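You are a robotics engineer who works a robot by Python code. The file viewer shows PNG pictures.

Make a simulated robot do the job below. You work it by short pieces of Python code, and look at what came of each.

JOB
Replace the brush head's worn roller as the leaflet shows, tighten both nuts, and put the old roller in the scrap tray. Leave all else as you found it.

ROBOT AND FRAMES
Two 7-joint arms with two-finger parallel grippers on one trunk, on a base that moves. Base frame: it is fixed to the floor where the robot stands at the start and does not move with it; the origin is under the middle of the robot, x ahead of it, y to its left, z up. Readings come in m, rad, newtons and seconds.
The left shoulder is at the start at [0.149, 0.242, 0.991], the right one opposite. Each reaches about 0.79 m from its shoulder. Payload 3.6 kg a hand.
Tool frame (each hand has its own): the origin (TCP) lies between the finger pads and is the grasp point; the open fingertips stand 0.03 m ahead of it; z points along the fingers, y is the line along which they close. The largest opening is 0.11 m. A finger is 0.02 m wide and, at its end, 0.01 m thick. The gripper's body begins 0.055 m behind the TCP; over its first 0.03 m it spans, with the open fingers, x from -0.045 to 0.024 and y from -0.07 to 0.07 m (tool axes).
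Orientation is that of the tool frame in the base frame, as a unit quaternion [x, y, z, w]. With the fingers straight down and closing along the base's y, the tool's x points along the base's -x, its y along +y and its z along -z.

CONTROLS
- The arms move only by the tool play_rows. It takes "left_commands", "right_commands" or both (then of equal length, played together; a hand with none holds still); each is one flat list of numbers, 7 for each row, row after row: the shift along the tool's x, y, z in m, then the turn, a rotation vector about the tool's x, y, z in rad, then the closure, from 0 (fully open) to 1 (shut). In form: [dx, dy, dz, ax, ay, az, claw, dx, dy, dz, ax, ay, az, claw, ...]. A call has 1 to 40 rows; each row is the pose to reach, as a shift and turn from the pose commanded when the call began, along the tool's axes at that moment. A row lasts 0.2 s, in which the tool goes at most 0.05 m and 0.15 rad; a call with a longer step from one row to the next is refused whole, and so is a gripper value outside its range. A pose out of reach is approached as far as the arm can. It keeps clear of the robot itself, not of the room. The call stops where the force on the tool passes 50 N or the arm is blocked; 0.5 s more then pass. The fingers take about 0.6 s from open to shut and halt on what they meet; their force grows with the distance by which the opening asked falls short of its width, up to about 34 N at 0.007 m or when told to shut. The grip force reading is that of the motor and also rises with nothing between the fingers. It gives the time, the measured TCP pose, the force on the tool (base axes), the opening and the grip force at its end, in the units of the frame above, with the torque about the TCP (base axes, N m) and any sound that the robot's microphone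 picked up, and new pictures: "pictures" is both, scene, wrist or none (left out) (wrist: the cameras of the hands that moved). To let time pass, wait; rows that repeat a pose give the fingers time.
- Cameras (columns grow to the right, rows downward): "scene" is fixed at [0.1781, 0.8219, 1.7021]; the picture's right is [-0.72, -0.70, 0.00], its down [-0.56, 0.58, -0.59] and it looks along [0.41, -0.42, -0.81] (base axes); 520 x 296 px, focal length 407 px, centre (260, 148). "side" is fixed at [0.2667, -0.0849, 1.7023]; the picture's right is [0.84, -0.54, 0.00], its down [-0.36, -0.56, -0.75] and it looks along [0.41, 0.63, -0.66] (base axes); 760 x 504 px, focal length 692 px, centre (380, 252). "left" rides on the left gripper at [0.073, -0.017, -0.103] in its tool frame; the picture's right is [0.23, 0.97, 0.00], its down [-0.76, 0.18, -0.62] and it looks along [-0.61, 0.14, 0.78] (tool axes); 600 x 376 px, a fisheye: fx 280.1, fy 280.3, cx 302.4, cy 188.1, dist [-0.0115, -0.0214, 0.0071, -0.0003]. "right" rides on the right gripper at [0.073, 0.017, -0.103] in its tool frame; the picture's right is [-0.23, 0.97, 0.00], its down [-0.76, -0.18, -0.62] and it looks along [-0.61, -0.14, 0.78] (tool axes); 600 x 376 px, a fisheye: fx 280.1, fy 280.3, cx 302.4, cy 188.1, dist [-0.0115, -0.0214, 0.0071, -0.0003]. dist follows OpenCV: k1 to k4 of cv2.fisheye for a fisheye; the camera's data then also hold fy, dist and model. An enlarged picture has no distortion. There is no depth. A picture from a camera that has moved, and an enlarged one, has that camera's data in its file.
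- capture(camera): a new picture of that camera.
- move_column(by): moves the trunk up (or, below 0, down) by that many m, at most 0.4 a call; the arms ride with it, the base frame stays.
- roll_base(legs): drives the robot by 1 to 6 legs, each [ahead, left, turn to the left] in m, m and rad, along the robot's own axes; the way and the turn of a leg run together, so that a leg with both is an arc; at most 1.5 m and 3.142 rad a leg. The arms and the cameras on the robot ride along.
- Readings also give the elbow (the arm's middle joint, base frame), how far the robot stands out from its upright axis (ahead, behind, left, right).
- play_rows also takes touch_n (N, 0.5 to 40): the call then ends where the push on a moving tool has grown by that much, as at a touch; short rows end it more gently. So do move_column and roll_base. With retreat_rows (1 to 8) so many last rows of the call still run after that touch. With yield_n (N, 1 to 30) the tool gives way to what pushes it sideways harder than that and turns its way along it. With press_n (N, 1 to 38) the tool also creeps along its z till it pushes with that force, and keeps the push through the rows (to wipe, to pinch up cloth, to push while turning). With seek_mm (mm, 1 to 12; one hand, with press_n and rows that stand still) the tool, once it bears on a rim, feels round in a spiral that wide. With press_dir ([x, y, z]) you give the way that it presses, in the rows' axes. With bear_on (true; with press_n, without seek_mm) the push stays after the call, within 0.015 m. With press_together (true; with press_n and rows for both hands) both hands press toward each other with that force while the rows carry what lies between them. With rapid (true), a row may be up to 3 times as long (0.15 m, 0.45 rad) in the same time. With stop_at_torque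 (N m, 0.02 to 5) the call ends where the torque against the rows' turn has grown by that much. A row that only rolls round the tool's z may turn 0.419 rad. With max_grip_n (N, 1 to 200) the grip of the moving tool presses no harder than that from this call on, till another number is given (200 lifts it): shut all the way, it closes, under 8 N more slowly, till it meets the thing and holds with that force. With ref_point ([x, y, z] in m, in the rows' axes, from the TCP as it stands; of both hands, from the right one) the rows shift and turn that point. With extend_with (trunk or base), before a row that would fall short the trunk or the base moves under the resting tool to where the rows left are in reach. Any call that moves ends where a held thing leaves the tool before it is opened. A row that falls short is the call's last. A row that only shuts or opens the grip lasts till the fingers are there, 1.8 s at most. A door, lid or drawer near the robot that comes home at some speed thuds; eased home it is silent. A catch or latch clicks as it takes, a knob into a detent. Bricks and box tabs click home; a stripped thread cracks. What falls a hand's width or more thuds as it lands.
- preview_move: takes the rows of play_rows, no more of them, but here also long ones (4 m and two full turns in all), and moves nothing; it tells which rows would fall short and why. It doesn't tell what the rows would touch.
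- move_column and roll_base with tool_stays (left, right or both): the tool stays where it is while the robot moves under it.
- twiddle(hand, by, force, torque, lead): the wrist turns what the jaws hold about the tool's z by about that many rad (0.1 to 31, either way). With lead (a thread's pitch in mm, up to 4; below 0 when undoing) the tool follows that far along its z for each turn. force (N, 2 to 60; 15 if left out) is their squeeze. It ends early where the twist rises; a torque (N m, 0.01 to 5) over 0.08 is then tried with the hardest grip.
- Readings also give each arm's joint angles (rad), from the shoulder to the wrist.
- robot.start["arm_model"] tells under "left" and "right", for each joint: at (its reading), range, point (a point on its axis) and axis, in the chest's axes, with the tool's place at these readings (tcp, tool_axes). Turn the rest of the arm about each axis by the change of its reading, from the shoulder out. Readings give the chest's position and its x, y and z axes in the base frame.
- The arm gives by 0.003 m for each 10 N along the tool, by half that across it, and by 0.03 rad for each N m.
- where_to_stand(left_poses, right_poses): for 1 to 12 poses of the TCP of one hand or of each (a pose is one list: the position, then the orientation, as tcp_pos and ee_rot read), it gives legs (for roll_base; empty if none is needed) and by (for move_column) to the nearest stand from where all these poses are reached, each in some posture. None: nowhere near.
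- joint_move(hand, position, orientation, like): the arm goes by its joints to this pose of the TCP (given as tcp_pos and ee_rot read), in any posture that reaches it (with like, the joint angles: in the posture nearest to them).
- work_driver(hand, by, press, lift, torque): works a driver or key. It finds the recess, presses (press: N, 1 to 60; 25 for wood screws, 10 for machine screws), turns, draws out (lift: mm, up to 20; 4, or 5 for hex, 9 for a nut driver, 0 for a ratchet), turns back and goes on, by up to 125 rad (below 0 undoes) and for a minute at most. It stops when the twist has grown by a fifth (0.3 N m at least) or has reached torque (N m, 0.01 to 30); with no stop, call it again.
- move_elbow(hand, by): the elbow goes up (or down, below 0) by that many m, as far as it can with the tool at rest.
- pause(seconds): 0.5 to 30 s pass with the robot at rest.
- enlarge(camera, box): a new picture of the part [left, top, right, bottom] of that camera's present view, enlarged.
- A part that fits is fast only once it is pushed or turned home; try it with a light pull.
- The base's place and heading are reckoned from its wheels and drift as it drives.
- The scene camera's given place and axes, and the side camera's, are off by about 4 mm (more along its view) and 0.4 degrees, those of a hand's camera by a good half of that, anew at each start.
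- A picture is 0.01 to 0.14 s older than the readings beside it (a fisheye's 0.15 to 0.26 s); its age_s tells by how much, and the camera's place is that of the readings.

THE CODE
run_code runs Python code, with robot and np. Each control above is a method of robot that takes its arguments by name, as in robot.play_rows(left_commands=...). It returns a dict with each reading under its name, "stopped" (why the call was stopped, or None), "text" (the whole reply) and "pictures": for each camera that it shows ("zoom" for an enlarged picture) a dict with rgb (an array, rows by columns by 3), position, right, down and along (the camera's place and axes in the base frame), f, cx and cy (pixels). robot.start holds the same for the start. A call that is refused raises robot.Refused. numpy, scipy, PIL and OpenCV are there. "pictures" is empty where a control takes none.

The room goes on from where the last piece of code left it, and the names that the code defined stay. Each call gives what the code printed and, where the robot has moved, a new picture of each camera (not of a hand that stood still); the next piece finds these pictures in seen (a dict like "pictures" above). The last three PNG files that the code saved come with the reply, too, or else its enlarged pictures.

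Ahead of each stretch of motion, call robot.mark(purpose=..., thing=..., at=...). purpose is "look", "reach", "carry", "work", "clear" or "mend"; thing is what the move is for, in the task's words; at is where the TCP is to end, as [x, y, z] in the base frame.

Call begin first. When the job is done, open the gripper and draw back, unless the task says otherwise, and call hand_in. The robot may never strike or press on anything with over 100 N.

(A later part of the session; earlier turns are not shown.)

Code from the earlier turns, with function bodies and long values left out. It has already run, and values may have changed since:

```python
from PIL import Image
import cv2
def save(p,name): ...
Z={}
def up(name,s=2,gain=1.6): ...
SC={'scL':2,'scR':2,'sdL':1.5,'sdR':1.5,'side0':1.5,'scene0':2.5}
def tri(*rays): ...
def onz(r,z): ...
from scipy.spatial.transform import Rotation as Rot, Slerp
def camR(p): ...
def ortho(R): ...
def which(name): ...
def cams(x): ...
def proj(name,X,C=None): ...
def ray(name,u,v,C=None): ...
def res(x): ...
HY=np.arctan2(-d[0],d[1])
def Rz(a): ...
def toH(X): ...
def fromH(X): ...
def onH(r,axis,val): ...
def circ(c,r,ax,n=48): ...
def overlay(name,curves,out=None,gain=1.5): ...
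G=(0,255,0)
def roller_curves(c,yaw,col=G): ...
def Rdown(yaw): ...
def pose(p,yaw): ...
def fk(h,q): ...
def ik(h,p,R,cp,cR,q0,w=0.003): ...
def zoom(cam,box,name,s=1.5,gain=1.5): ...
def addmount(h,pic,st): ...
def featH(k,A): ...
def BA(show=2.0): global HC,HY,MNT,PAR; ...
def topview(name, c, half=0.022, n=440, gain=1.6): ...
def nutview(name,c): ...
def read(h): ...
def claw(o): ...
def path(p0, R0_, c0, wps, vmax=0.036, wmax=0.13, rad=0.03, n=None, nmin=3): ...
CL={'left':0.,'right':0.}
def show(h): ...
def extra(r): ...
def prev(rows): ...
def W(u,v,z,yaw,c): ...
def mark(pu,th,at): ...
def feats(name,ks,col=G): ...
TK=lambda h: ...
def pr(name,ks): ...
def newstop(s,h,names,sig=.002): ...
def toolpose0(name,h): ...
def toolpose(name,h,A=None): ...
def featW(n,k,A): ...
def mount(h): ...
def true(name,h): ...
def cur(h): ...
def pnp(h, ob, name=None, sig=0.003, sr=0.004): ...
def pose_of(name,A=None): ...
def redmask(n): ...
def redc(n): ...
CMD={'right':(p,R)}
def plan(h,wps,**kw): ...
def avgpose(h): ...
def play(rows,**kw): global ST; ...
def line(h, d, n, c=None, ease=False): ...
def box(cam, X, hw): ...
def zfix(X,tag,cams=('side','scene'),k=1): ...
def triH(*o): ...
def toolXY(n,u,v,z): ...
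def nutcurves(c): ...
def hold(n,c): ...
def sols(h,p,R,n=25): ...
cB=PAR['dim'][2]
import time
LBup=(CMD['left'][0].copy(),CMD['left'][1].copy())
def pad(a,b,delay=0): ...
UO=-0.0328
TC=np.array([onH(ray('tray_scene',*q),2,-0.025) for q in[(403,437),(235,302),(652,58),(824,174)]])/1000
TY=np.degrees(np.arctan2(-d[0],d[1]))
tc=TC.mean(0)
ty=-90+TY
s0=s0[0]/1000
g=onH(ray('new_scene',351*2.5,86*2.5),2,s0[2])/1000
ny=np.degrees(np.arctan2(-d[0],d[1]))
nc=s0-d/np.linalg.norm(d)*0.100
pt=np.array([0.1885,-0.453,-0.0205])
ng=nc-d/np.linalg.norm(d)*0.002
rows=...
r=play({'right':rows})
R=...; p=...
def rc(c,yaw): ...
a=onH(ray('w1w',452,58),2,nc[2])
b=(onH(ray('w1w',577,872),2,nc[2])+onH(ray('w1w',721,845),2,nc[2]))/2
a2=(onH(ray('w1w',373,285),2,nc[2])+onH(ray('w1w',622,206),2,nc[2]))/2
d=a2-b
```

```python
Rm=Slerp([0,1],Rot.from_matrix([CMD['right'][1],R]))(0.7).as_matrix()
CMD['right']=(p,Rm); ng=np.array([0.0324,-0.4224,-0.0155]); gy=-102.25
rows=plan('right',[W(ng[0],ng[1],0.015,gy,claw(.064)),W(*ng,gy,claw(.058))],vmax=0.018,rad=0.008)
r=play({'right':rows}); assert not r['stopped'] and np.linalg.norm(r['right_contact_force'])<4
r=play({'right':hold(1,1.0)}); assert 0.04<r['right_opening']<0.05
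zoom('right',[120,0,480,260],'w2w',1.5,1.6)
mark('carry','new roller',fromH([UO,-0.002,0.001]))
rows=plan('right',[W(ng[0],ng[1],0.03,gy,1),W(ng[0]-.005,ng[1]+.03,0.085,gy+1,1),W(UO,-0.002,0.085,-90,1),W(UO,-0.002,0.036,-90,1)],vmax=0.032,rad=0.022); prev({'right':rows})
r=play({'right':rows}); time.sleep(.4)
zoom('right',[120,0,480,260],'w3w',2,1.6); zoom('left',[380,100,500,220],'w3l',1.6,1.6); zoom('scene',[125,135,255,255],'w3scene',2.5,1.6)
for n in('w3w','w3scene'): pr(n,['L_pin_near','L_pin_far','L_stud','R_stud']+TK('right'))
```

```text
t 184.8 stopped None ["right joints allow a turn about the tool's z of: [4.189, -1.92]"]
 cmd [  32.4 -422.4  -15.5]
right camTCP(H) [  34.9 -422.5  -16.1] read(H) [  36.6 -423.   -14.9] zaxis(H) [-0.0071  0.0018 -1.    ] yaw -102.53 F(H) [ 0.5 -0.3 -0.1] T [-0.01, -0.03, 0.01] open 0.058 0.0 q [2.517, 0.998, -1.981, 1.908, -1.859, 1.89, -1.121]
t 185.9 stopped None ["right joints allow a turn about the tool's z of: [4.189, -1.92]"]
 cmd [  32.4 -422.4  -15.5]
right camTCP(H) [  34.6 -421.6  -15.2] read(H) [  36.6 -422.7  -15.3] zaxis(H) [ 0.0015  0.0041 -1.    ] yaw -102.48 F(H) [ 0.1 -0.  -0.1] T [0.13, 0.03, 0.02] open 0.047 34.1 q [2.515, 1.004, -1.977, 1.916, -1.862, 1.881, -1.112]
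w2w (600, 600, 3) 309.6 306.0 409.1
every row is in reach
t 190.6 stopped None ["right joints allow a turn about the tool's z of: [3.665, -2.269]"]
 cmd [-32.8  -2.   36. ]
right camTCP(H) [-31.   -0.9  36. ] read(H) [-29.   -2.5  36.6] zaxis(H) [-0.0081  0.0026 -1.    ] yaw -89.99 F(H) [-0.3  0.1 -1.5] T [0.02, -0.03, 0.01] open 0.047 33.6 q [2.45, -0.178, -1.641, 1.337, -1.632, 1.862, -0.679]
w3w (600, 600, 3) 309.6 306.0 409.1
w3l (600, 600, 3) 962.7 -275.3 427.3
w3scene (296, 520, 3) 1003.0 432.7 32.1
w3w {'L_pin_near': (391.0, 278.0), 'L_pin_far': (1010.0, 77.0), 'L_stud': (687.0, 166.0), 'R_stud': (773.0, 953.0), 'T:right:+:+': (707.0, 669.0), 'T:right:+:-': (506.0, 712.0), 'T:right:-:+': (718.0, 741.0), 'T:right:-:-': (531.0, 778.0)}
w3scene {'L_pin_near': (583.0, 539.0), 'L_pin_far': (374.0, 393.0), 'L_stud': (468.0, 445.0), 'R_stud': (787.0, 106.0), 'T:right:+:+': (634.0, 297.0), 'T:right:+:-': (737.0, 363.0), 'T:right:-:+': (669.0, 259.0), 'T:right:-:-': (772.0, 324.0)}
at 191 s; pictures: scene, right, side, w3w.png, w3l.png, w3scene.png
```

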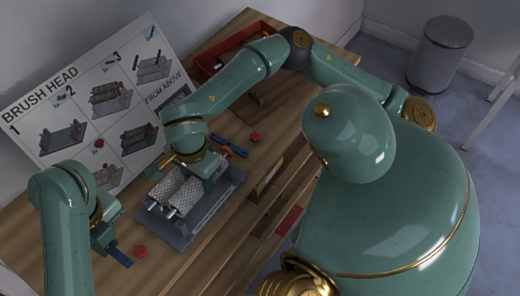

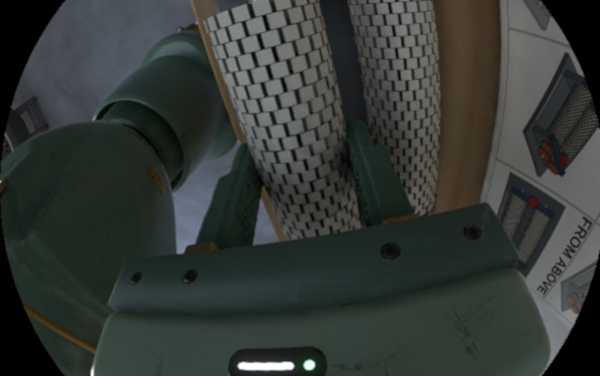

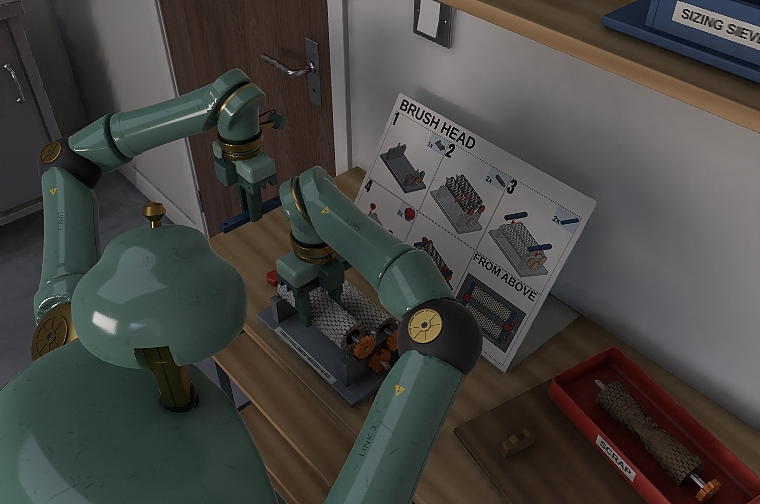

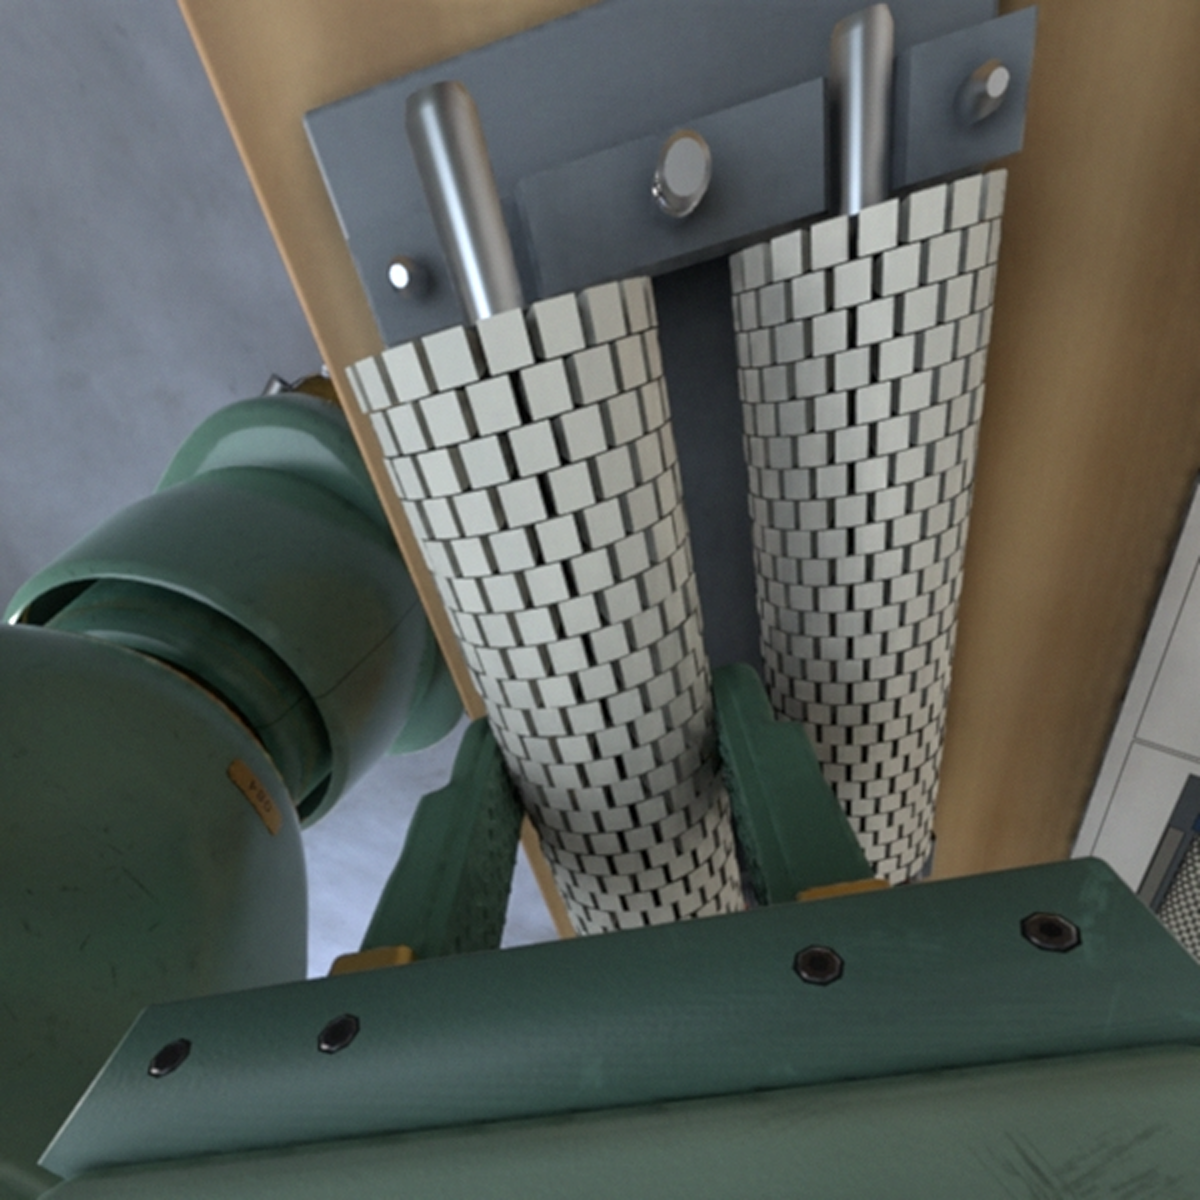

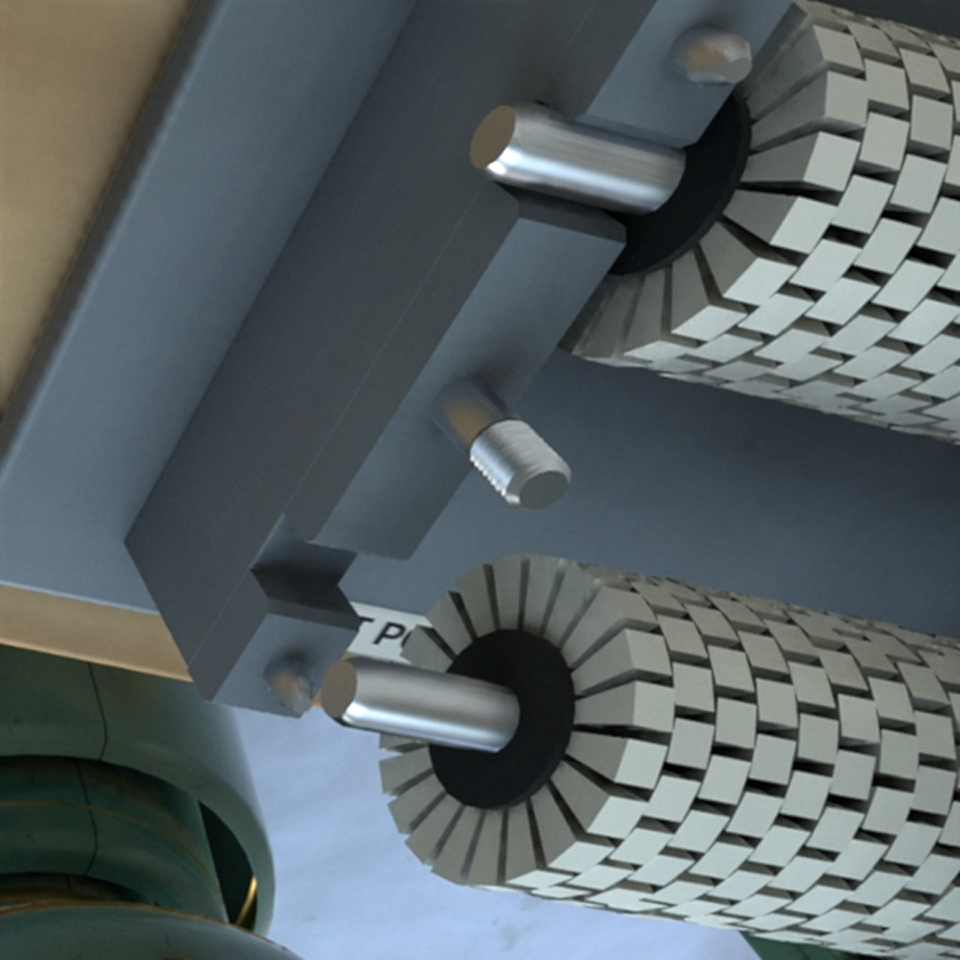

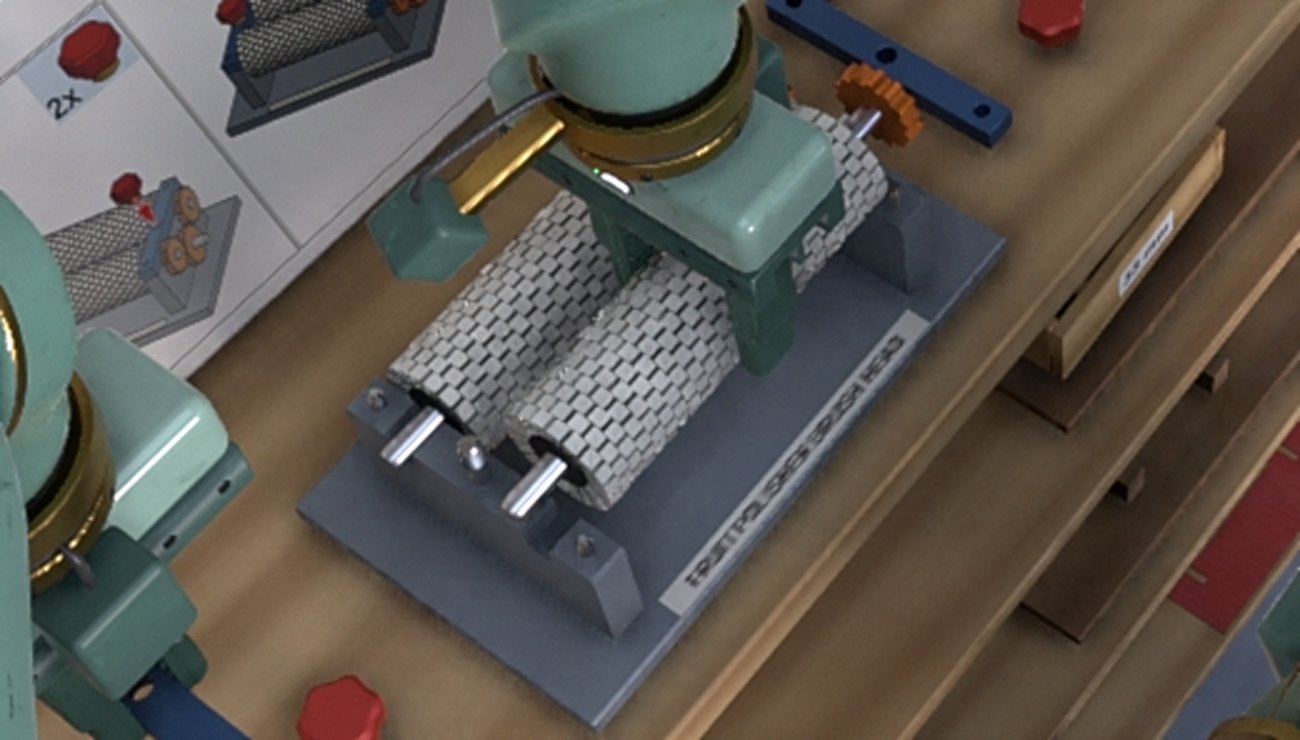

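```python
pnp('left',[('w3l','L_stud',544,489,1.5),('w3l','L_pin_far',737,63,2),('w3l','L_pin_near',304,705,3),('w3l','L_post_top_near_out',209,701,3),('w3l','L_post_bot_out',124,541,3)])
pnp('left',[('o2l','L_stud',544,486,1.5),('o2l','L_pin_far',737,60,2),('o2l','L_pin_near',304,703,3),('o2l','L_post_top_near_out',209,699,3),('o2l','L_post_bot_out',124,539,3)])
p,R=pnp('right',[('w3w','L_pin_near',399,275,1.5),('w3w','L_pin_far',997,81,1.5),('w3w','L_stud',685,167,1.5),('w3w','L_post_top_far_out',1037,6,3),('w3w','L_post_top_far_in',1022,150,3)])
zoom('scene',[128,180,204,240],'w3sL',2,1.6); zoom('scene',[178,132,254,192],'w3sR',2,1.6); zoom('side',[330,310,410,385],'w3side',1.5,2.2)
print('new end',triH(('w3l',338,690),('w3scene',511,510)),'good end',triH(('w3l',493,136),('w3scene',390,457)))
```

```text
true left [ -0.7 218.6  83.3] tip [ -0.7 218.7  53.3] z [-0.0025  0.0027 -1.    ] yaw 179.77 corr [-1.3 -2.1 -0.9 -0.3  1.1 -3.9] maxres 1.4
true left [ -1.  218.5  83.6] tip [ -1.  218.6  53.6] z [-0.0024  0.0029 -1.    ] yaw 179.76 corr [-1.4 -2.1 -0.7 -0.4  1.1 -3.7] maxres 1.3
true right [-31.1  -2.1  41.2] tip [-31.3  -2.   11.2] z [-0.0048  0.0033 -1.    ] yaw -89.88 corr [-0.2 -0.6  4.7  1.7 -1.6  0.5] maxres 1.6
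w3sL (296, 520, 3) 2006.0 723.7 -157.9
w3sR (296, 520, 3) 2006.0 477.1 78.9
w3side (504, 760, 3) 4652.7 447.2 -389.8
new end (array([-32.5,  99.9,  18.5]), [0.8, 0.8]) good end (array([ 33.6, 100.7, -16.3]), [1.2, 1.2])
at 191 s; pictures: w3sL.png, w3sR.png, w3side.png
```

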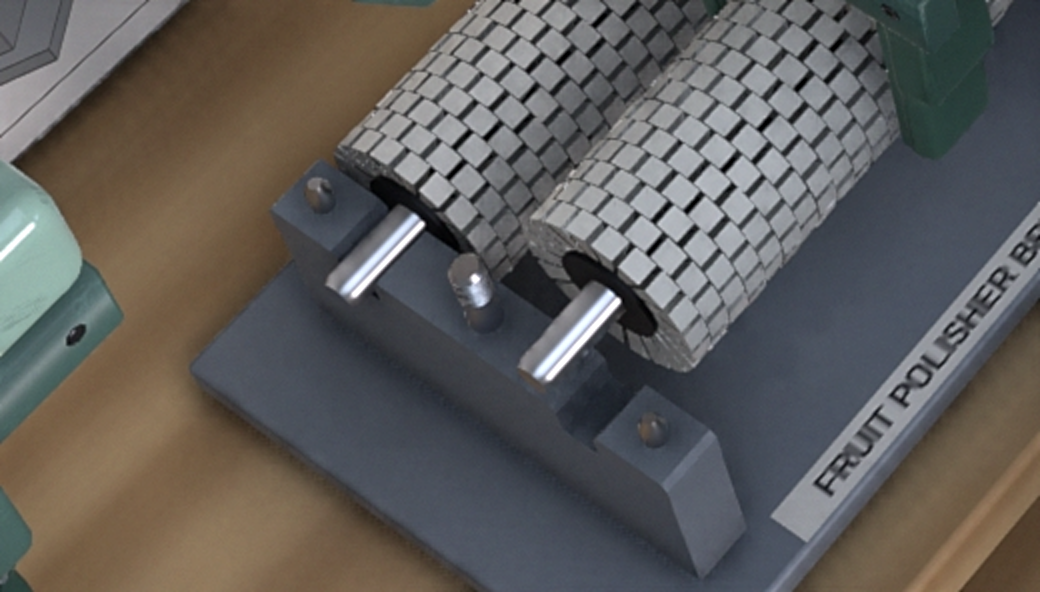

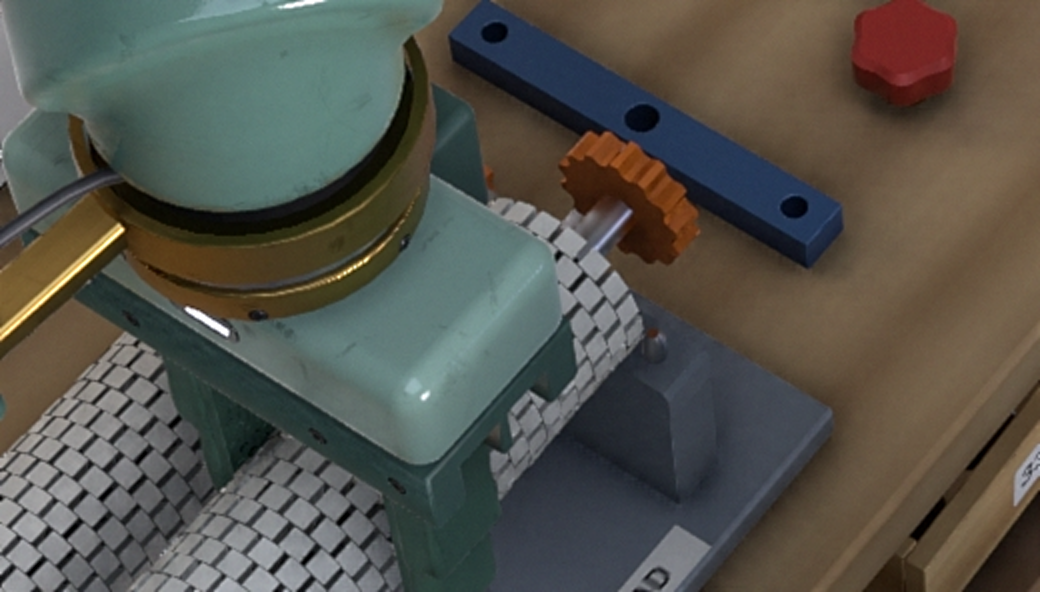

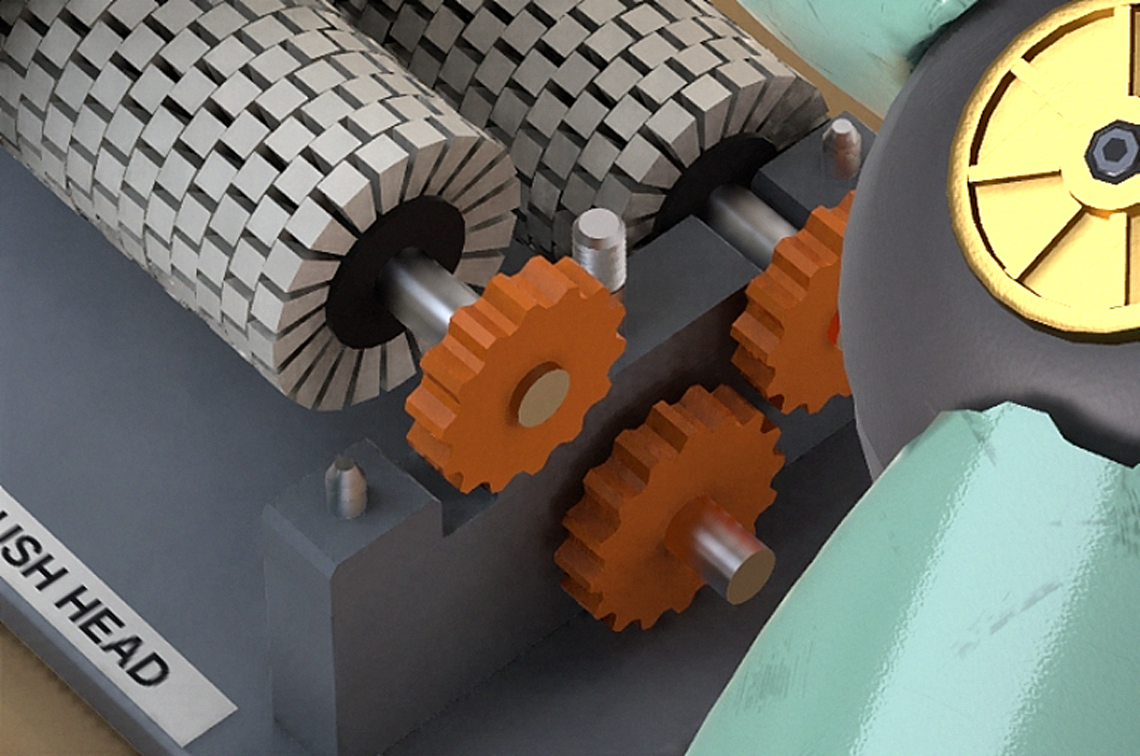

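```python
print('new L end',triH(('w3l',338,690),('w3sL',533,374)),'good',triH(('w3l',493,136),('w3sL',340,292)))
for v in(-0.1095,-0.110,-0.111): print(v,onH(ray('w3side',543,396),1,v),'old',onH(ray('r2side',486,612),1,v),'good',onH(ray('r2side',792,399),1,v))
print('gear inner face',onH(ray('w3sR',617,209),1,-0.1),onH(ray('w3sR',617,209),2,0.018))
print('slot R',onH(ray('w3side',443,538),1,-0.0955),'slot L',onH(ray('w3l',249,567),1,0.0955),onH(ray('w3l',285,511),1,0.0955),onH(ray('w3sL',597,451),1,0.0955),onH(ray('w3sL',561,425),1,0.0955))
print('shaft in wrist',onH(ray('w3w',437,120),2,0.0185),onH(ray('w3w',495,312),2,0.0185))
def rc(c,yaw):
    Rr=Rz(np.radians(yaw)); return [(fromH(circ([0,v,0],r_,1)@Rr.T+c),G) for v,r_ in((0.1005,0.004),(0.0775,0.0235),(-0.0765,0.0235),(-0.0995,0.0195),(-0.1095,0.005))]
for n in('w3side','w3sR','w3sL'): overlay(n,rc(np.array([-0.032,-0.0005,0.018]),0))
```

```text
new L end (array([-32.5, 100.2,  18.5]), [0.5, 0.5]) good (array([ 33.4, 101.1, -16.6]), [0.6, 0.6])
-0.1095 [ -29.8963 -109.5      15.3917] old [ -32.9043 -109.5     -17.1022] good [  32.874  -109.5     -17.3586]
-0.11 [ -30.3207 -110.       16.1566] old [ -33.3258 -110.      -16.3051] good [  32.3872 -110.      -16.5612]
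-0.111 [ -31.1697 -111.       17.6863] old [ -34.1688 -111.      -14.7108] good [  31.4137 -111.      -14.9664]
gear inner face [ -31.6052 -100.       19.4674] [ -30.8947 -100.7557   18.    ]
slot R [-38.0352 -95.5    -22.3374] slot L [-38.7265  95.5    -22.2502] [-27.5485  95.5    -21.8478] [-37.5919  95.5    -20.3175] [-27.1026  95.5    -19.9335]
shaft in wrist [-32.7349  98.9403  18.5   ] [-31.8992  78.0414  18.5   ]
at 191 s; pictures: w3side_ov.png, w3sR_ov.png, w3sL_ov.png
```

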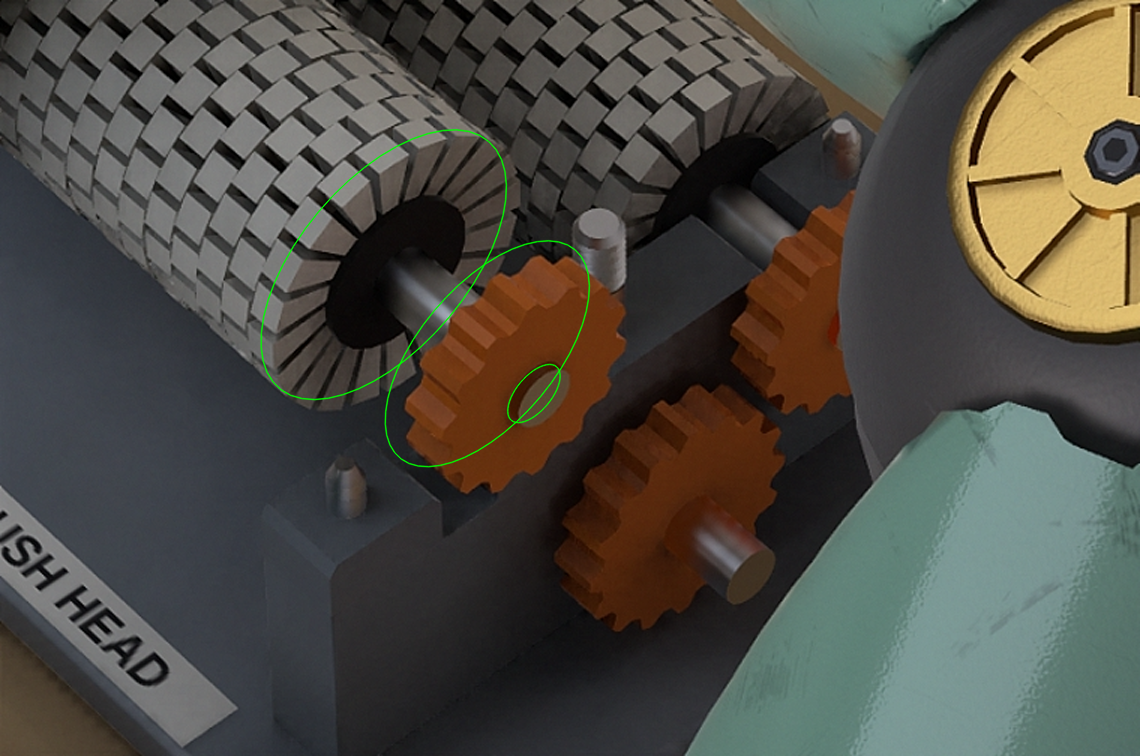

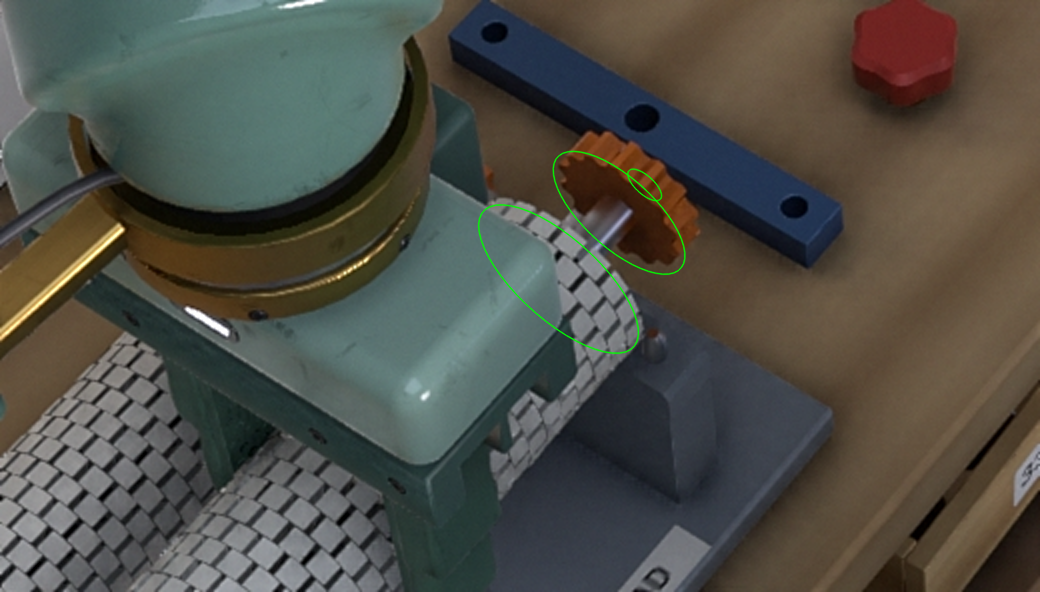

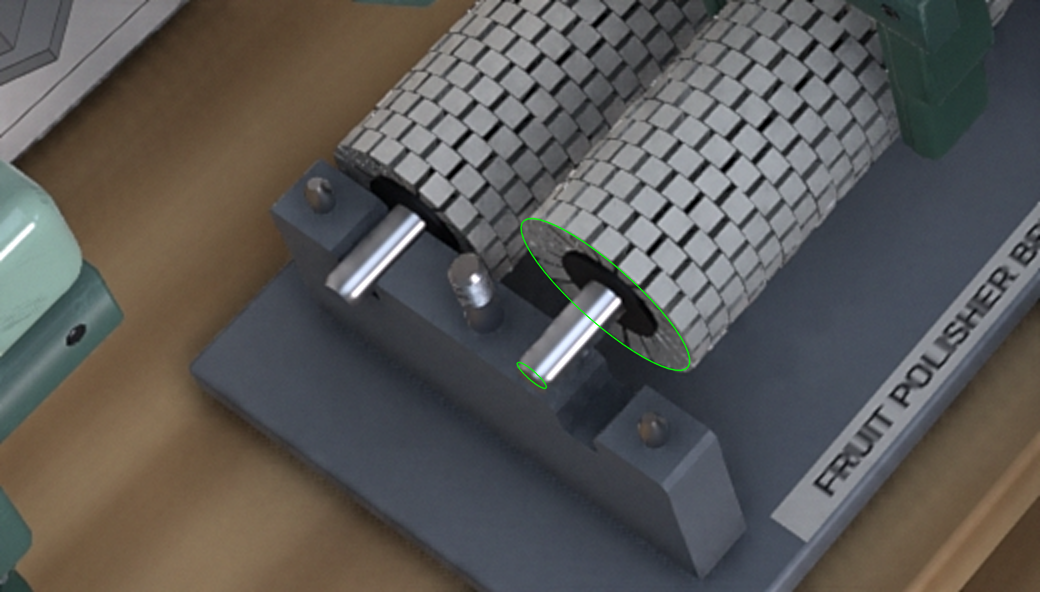

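```python
def insert(h,dxy,rv,depths,c=None,pivot=0.0):
    # correction (head axes) in the first rows, then straight down; pivot: distance along tool z of the turning point
    R=CMD[h][1]; M=R.T@Rz(HY); rows=[]
    for i,dz in enumerate(depths):
        s=min(1,(i+1)/2); w=M@np.array(rv,float)*s; pv=np.array([0,0,pivot])
        rows.append(np.r_[M@np.array([dxy[0]*s,dxy[1]*s,-dz])+pv-Rot.from_rotvec(w).apply(pv),w,CL[h] if c is None else c])
    return np.array(rows)
dep=np.r_[0.002,0.005,0.0095,0.014,0.0185,0.022,np.arange(0.0245,0.040,0.002)]
r=play({'right':insert('right',[-0.0011,0.001],[-0.003,0,np.radians(-0.35)],dep,pivot=0.0175)},touch_n=5.0)
zoom('left',[380,100,500,220],'w4l',1.6,1.6); zoom('side',[330,310,410,385],'w4side',1.5,2.2); zoom('right',[120,0,480,260],'w4w',1.8,1.6)
```

```text
t 193.8 stopped stopped in row 13 (right hand): the force on the tool changed by as much as was asked; the commanded pose now lies on the row's line, as far along as the tool got ["right joints allow a turn about the tool's z of: [3.665, -2.269]", "stopped in row 13 (right hand): the force on the tool changed by as much as was asked; the commanded pose now lies on the row's line, as far along as the tool got"]
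 cmd [-33.9  -0.9   3.2]
right camTCP(H) [-32.2   0.5   3. ] read(H) [-30.   -2.    2.9] zaxis(H) [-0.0041 -0.0067 -1.    ] yaw -90.4 F(H) [-1.  -0.3 -2.9] T [0.01, 0.01, 0.02] open 0.047 34.1 q [2.393, -0.185, -1.669, 1.384, -1.662, 1.799, -0.604]
w4l (600, 600, 3) 962.7 -275.3 427.3
w4side (504, 760, 3) 4652.7 447.2 -389.8
w4w (600, 600, 3) 309.6 306.0 409.1
at 194 s; pictures: scene, right, side, w4l.png, w4side.png, w4w.png
```

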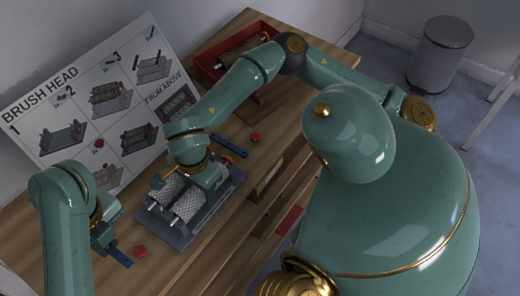

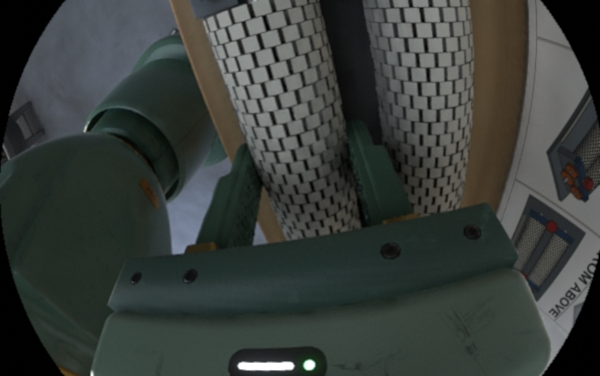

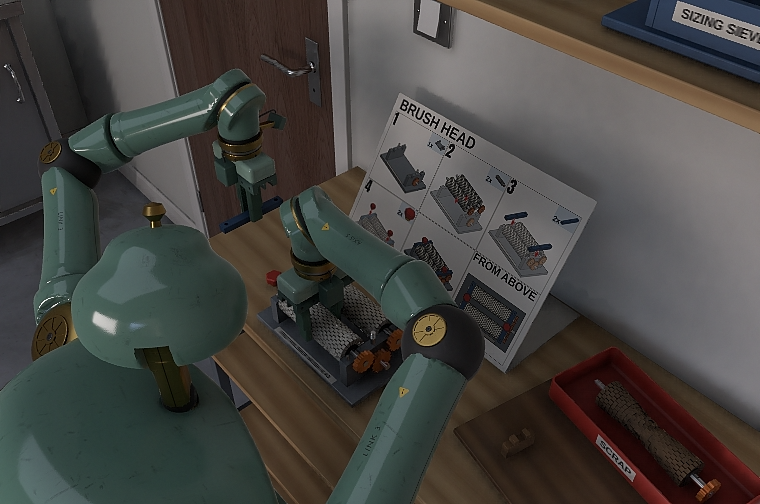

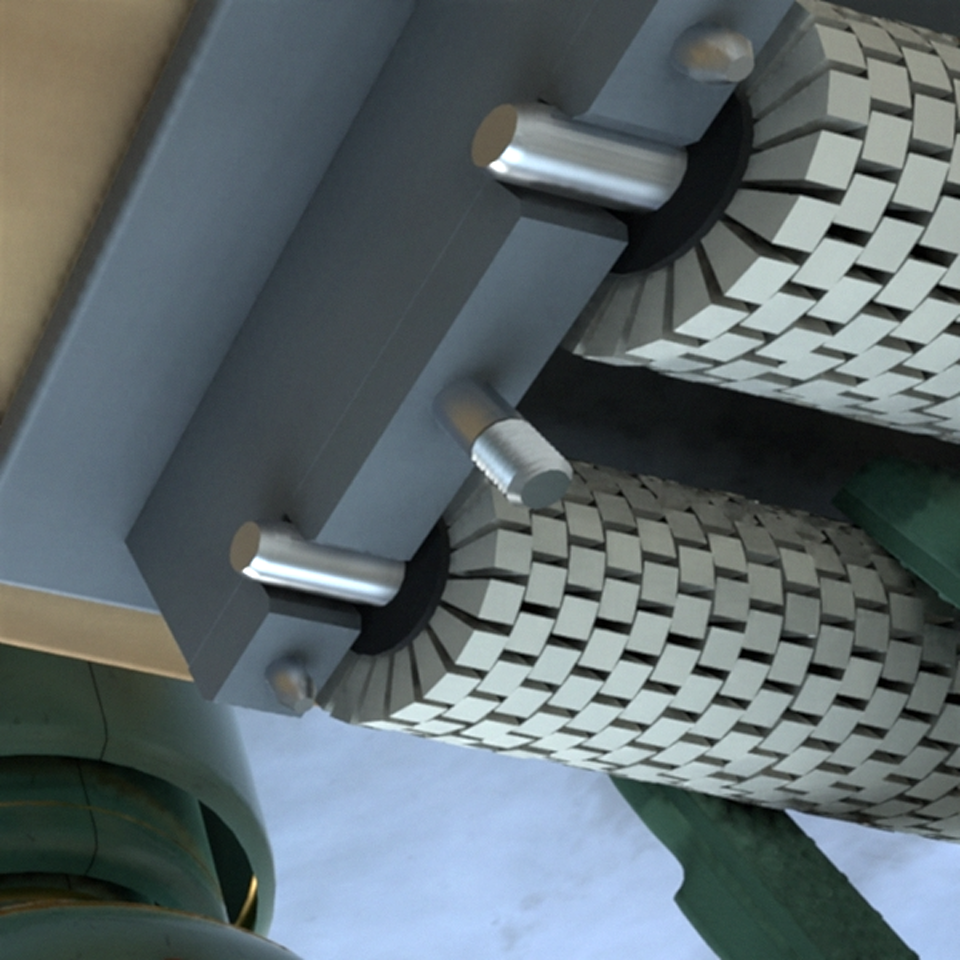

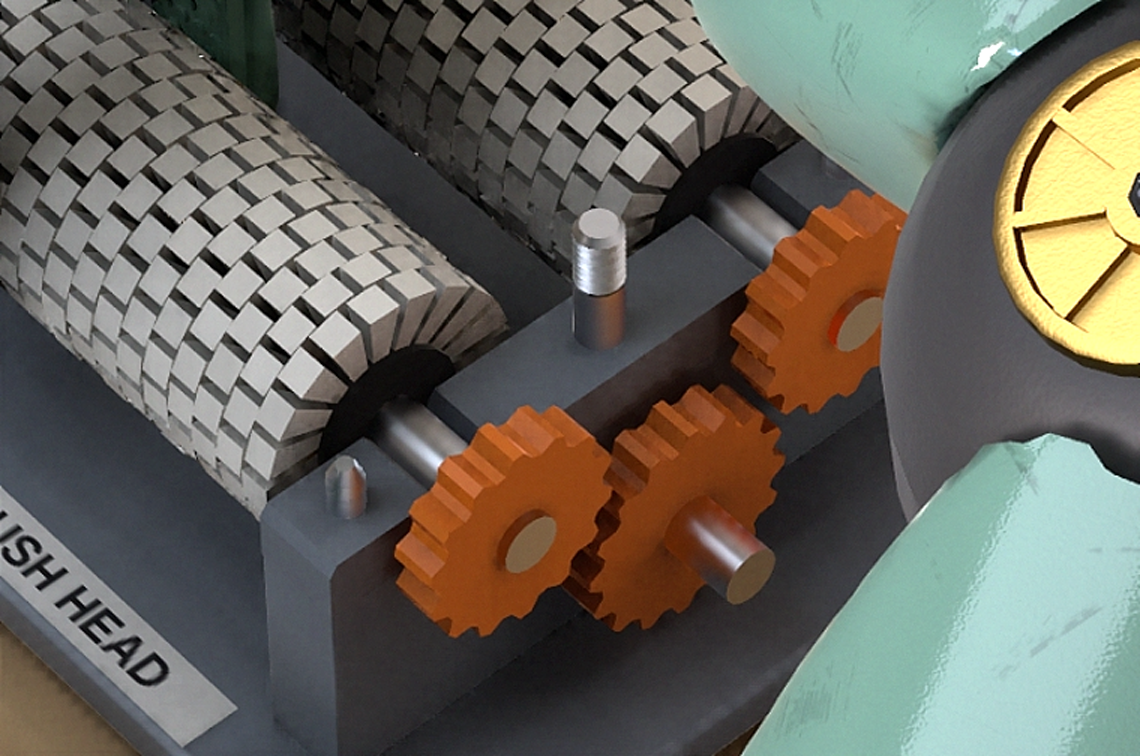

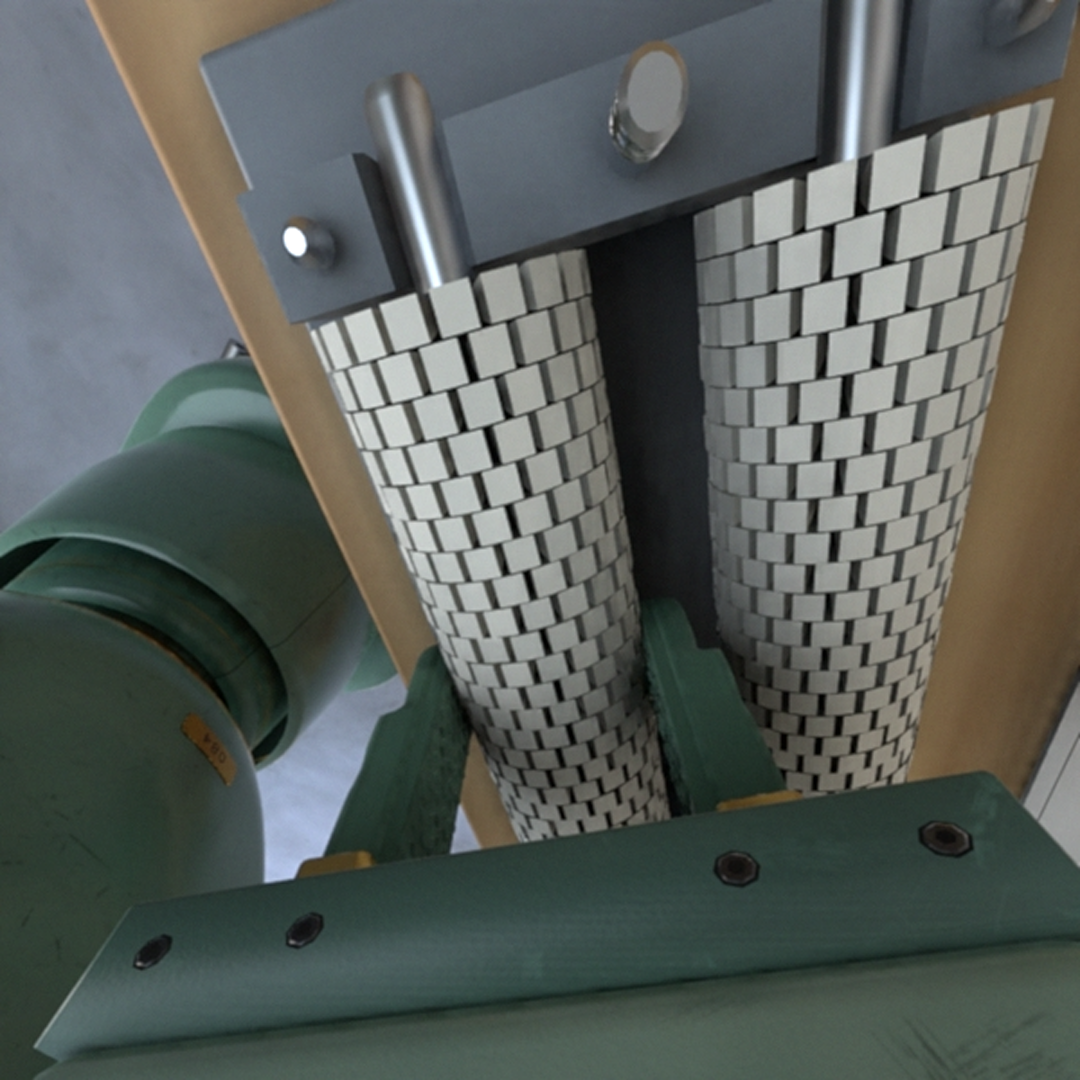

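```python
pnp('left',[('w4l','L_stud',545,487,1.5),('w4l','L_pin_far',739,61,2),('w4l','L_pin_near',305,704,3),('w4l','L_post_top_near_out',210,700,3),('w4l','L_post_bot_out',125,540,3)])
eR=onH(ray('w4side',531,543),1,-0.1098); eL=onH(ray('w4l',245,545),1,0.101); print(eR,eL)
assert eR[2]<-14 and eL[2]<-14
pc=toH(CMD['right'][0]); pc[0]=-0.0329; pc[2]=0.003; CMD['right']=(fromH(pc),CMD['right'][1])
mark('clear','new roller',fromH([pc[0],pc[1],0.07]))
r=play({'right':hold(1,claw(0.055))})
hb=[triH(('w3sR',*a),('t1side',*b))[0]/1000 for a,b in(((495,32),(1120,606)),((641,117),(1004,694)),((794,206),(883,787)))]; print(hb); rbc=np.mean(hb,0); rby=np.degrees(np.arctan2(*(hb[0]-hb[2])[[1,0]])); print(rbc,rby)
b=plan('right',[W(pc[0],pc[1],0.05,-90.3,claw(.055)),W(pc[0]+.005,pc[1]-.02,0.082,-88,claw(.055)),W(rbc[0],rbc[1],0.065,-8,claw(.03)),W(rbc[0],rbc[1],0.01,rby,claw(.03)),W(rbc[0],rbc[1],-0.022,rby,claw(.03))],vmax=0.03,rad=0.018)
a=plan('left',[W(0,cB,0.078,180,1),(LBup[0]+[0,0,0.002],LBup[1],1)],vmax=0.025,rad=0.015)
b,a=pad(b,a,9); print(len(a)); prev({'left':a,'right':b})
mark('reach','gear-end bar',fromH(rbc+[0,0,0.022]))
r=play({'left':a,'right':b}); time.sleep(.4)
zoom('left',[190,20,420,250],'l9w',1.8,1.6); zfix([0,cB,0.015],'l9')
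def pair(a,b,out,gain=1.7,s=1.1):
    Image.fromarray(cv2.resize(np.clip(np.hstack([Z[a]['rgb'],Z[b]['rgb']])*gain,0,255).astype(np.uint8),None,fx=s,fy=s,interpolation=cv2.INTER_CUBIC)).save(out+'.png')
def shift(a,b,pt,hw=14,sr=14):
    # where a patch of picture a (display px) lies in picture b
    s=SC[a]; x,y=int(pt[0]/s),int(pt[1]/s); g=lambda n:cv2.cvtColor(Z[n]['rgb'],cv2.COLOR_RGB2GRAY).astype(np.float32)
    T=g(a)[y-hw:y+hw+1,x-hw:x+hw+1]; I=g(b)[y-hw-sr:y+hw+sr+1,x-hw-sr:x+hw+sr+1]
    m=cv2.matchTemplate(I,T,cv2.TM_CCOEFF_NORMED); m2=cv2.resize(m,None,fx=9,fy=9,interpolation=cv2.INTER_CUBIC); j,i=np.unravel_index(m2.argmax(),m2.shape)
    return ((np.array([i,j])-4)/9-sr)*s,round(float(m.max()),2)
pair('l8w','l9w','cmp')
```

```text
true left [ -0.9 218.6  83.4] tip [ -1.  218.7  53.4] z [-0.0028  0.0031 -1.    ] yaw 179.77 corr [-1.6 -2.2 -0.6 -0.   1.1 -3.7] maxres 1.3
[ -33.0773 -109.8     -14.6488] [-33.0754 101.     -18.0573]
t 194.4 stopped None ["right joints allow a turn about the tool's z of: [3.665, -2.269]"]
 cmd [-32.9  -0.9   3. ]
right camTCP(H) [-32.2   0.1   3.4] read(H) [-30.1  -2.3   3.4] zaxis(H) [-0.0048 -0.0067 -1.    ] yaw -90.38 F(H) [ 0.2 -0.   0.6] T [0.0, 0.0, -0.01] open 0.0546 0.1 q [2.393, -0.183, -1.669, 1.384, -1.66, 1.799, -0.606]
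[array([ 0.0698, -0.1686, -0.0611]), array([ 0.0202, -0.1685, -0.0611]), array([-0.0297, -0.1687, -0.0613])]
[ 0.0201 -0.1686 -0.0612] 0.057583678615142304
21
every row is in reach
t 198.9 stopped None ["left joints allow a turn about the tool's z of: [3.316, -2.967]", "right joints allow a turn about the tool's z of: [5.76, -0.698]"]
 cmd [ 0.  87.8 52.5]
left camTCP(H) [ 0.4 87.2 51.5] read(H) [ 1.2 85.7 50.6] zaxis(H) [-0.0013  0.0025 -1.    ] yaw 179.93 F(H) [1.1 0.2 0.1] T [0.0, -0.04, 0.01] open 0.0148 34.3 q [2.34, 0.867, -1.508, 1.969, -2.004, 2.264, 0.337]
 cmd [  20.1 -168.6  -22. ]
right camTCP(H) [  21.8 -167.8  -21.9] read(H) [  22.7 -170.7  -22.8] zaxis(H) [-0.0032  0.0012 -1.    ] yaw -0.07 F(H) [ 0.1 -0.1 -0.5] T [0.01, 0.02, 0.03] open 0.031 0.0 q [2.365, 0.323, -1.78, 1.759, -1.714, 1.724, -2.307]
l9w (600, 600, 3) 587.3 291.9 449.4
l9side (504, 760, 3) 4361.9 877.7 132.3
l9scene (296, 520, 3) 2407.2 852.0 -201.3
at 199 s; pictures: scene, right, left, side, l9side.png, l9scene.png, cmp.png
```

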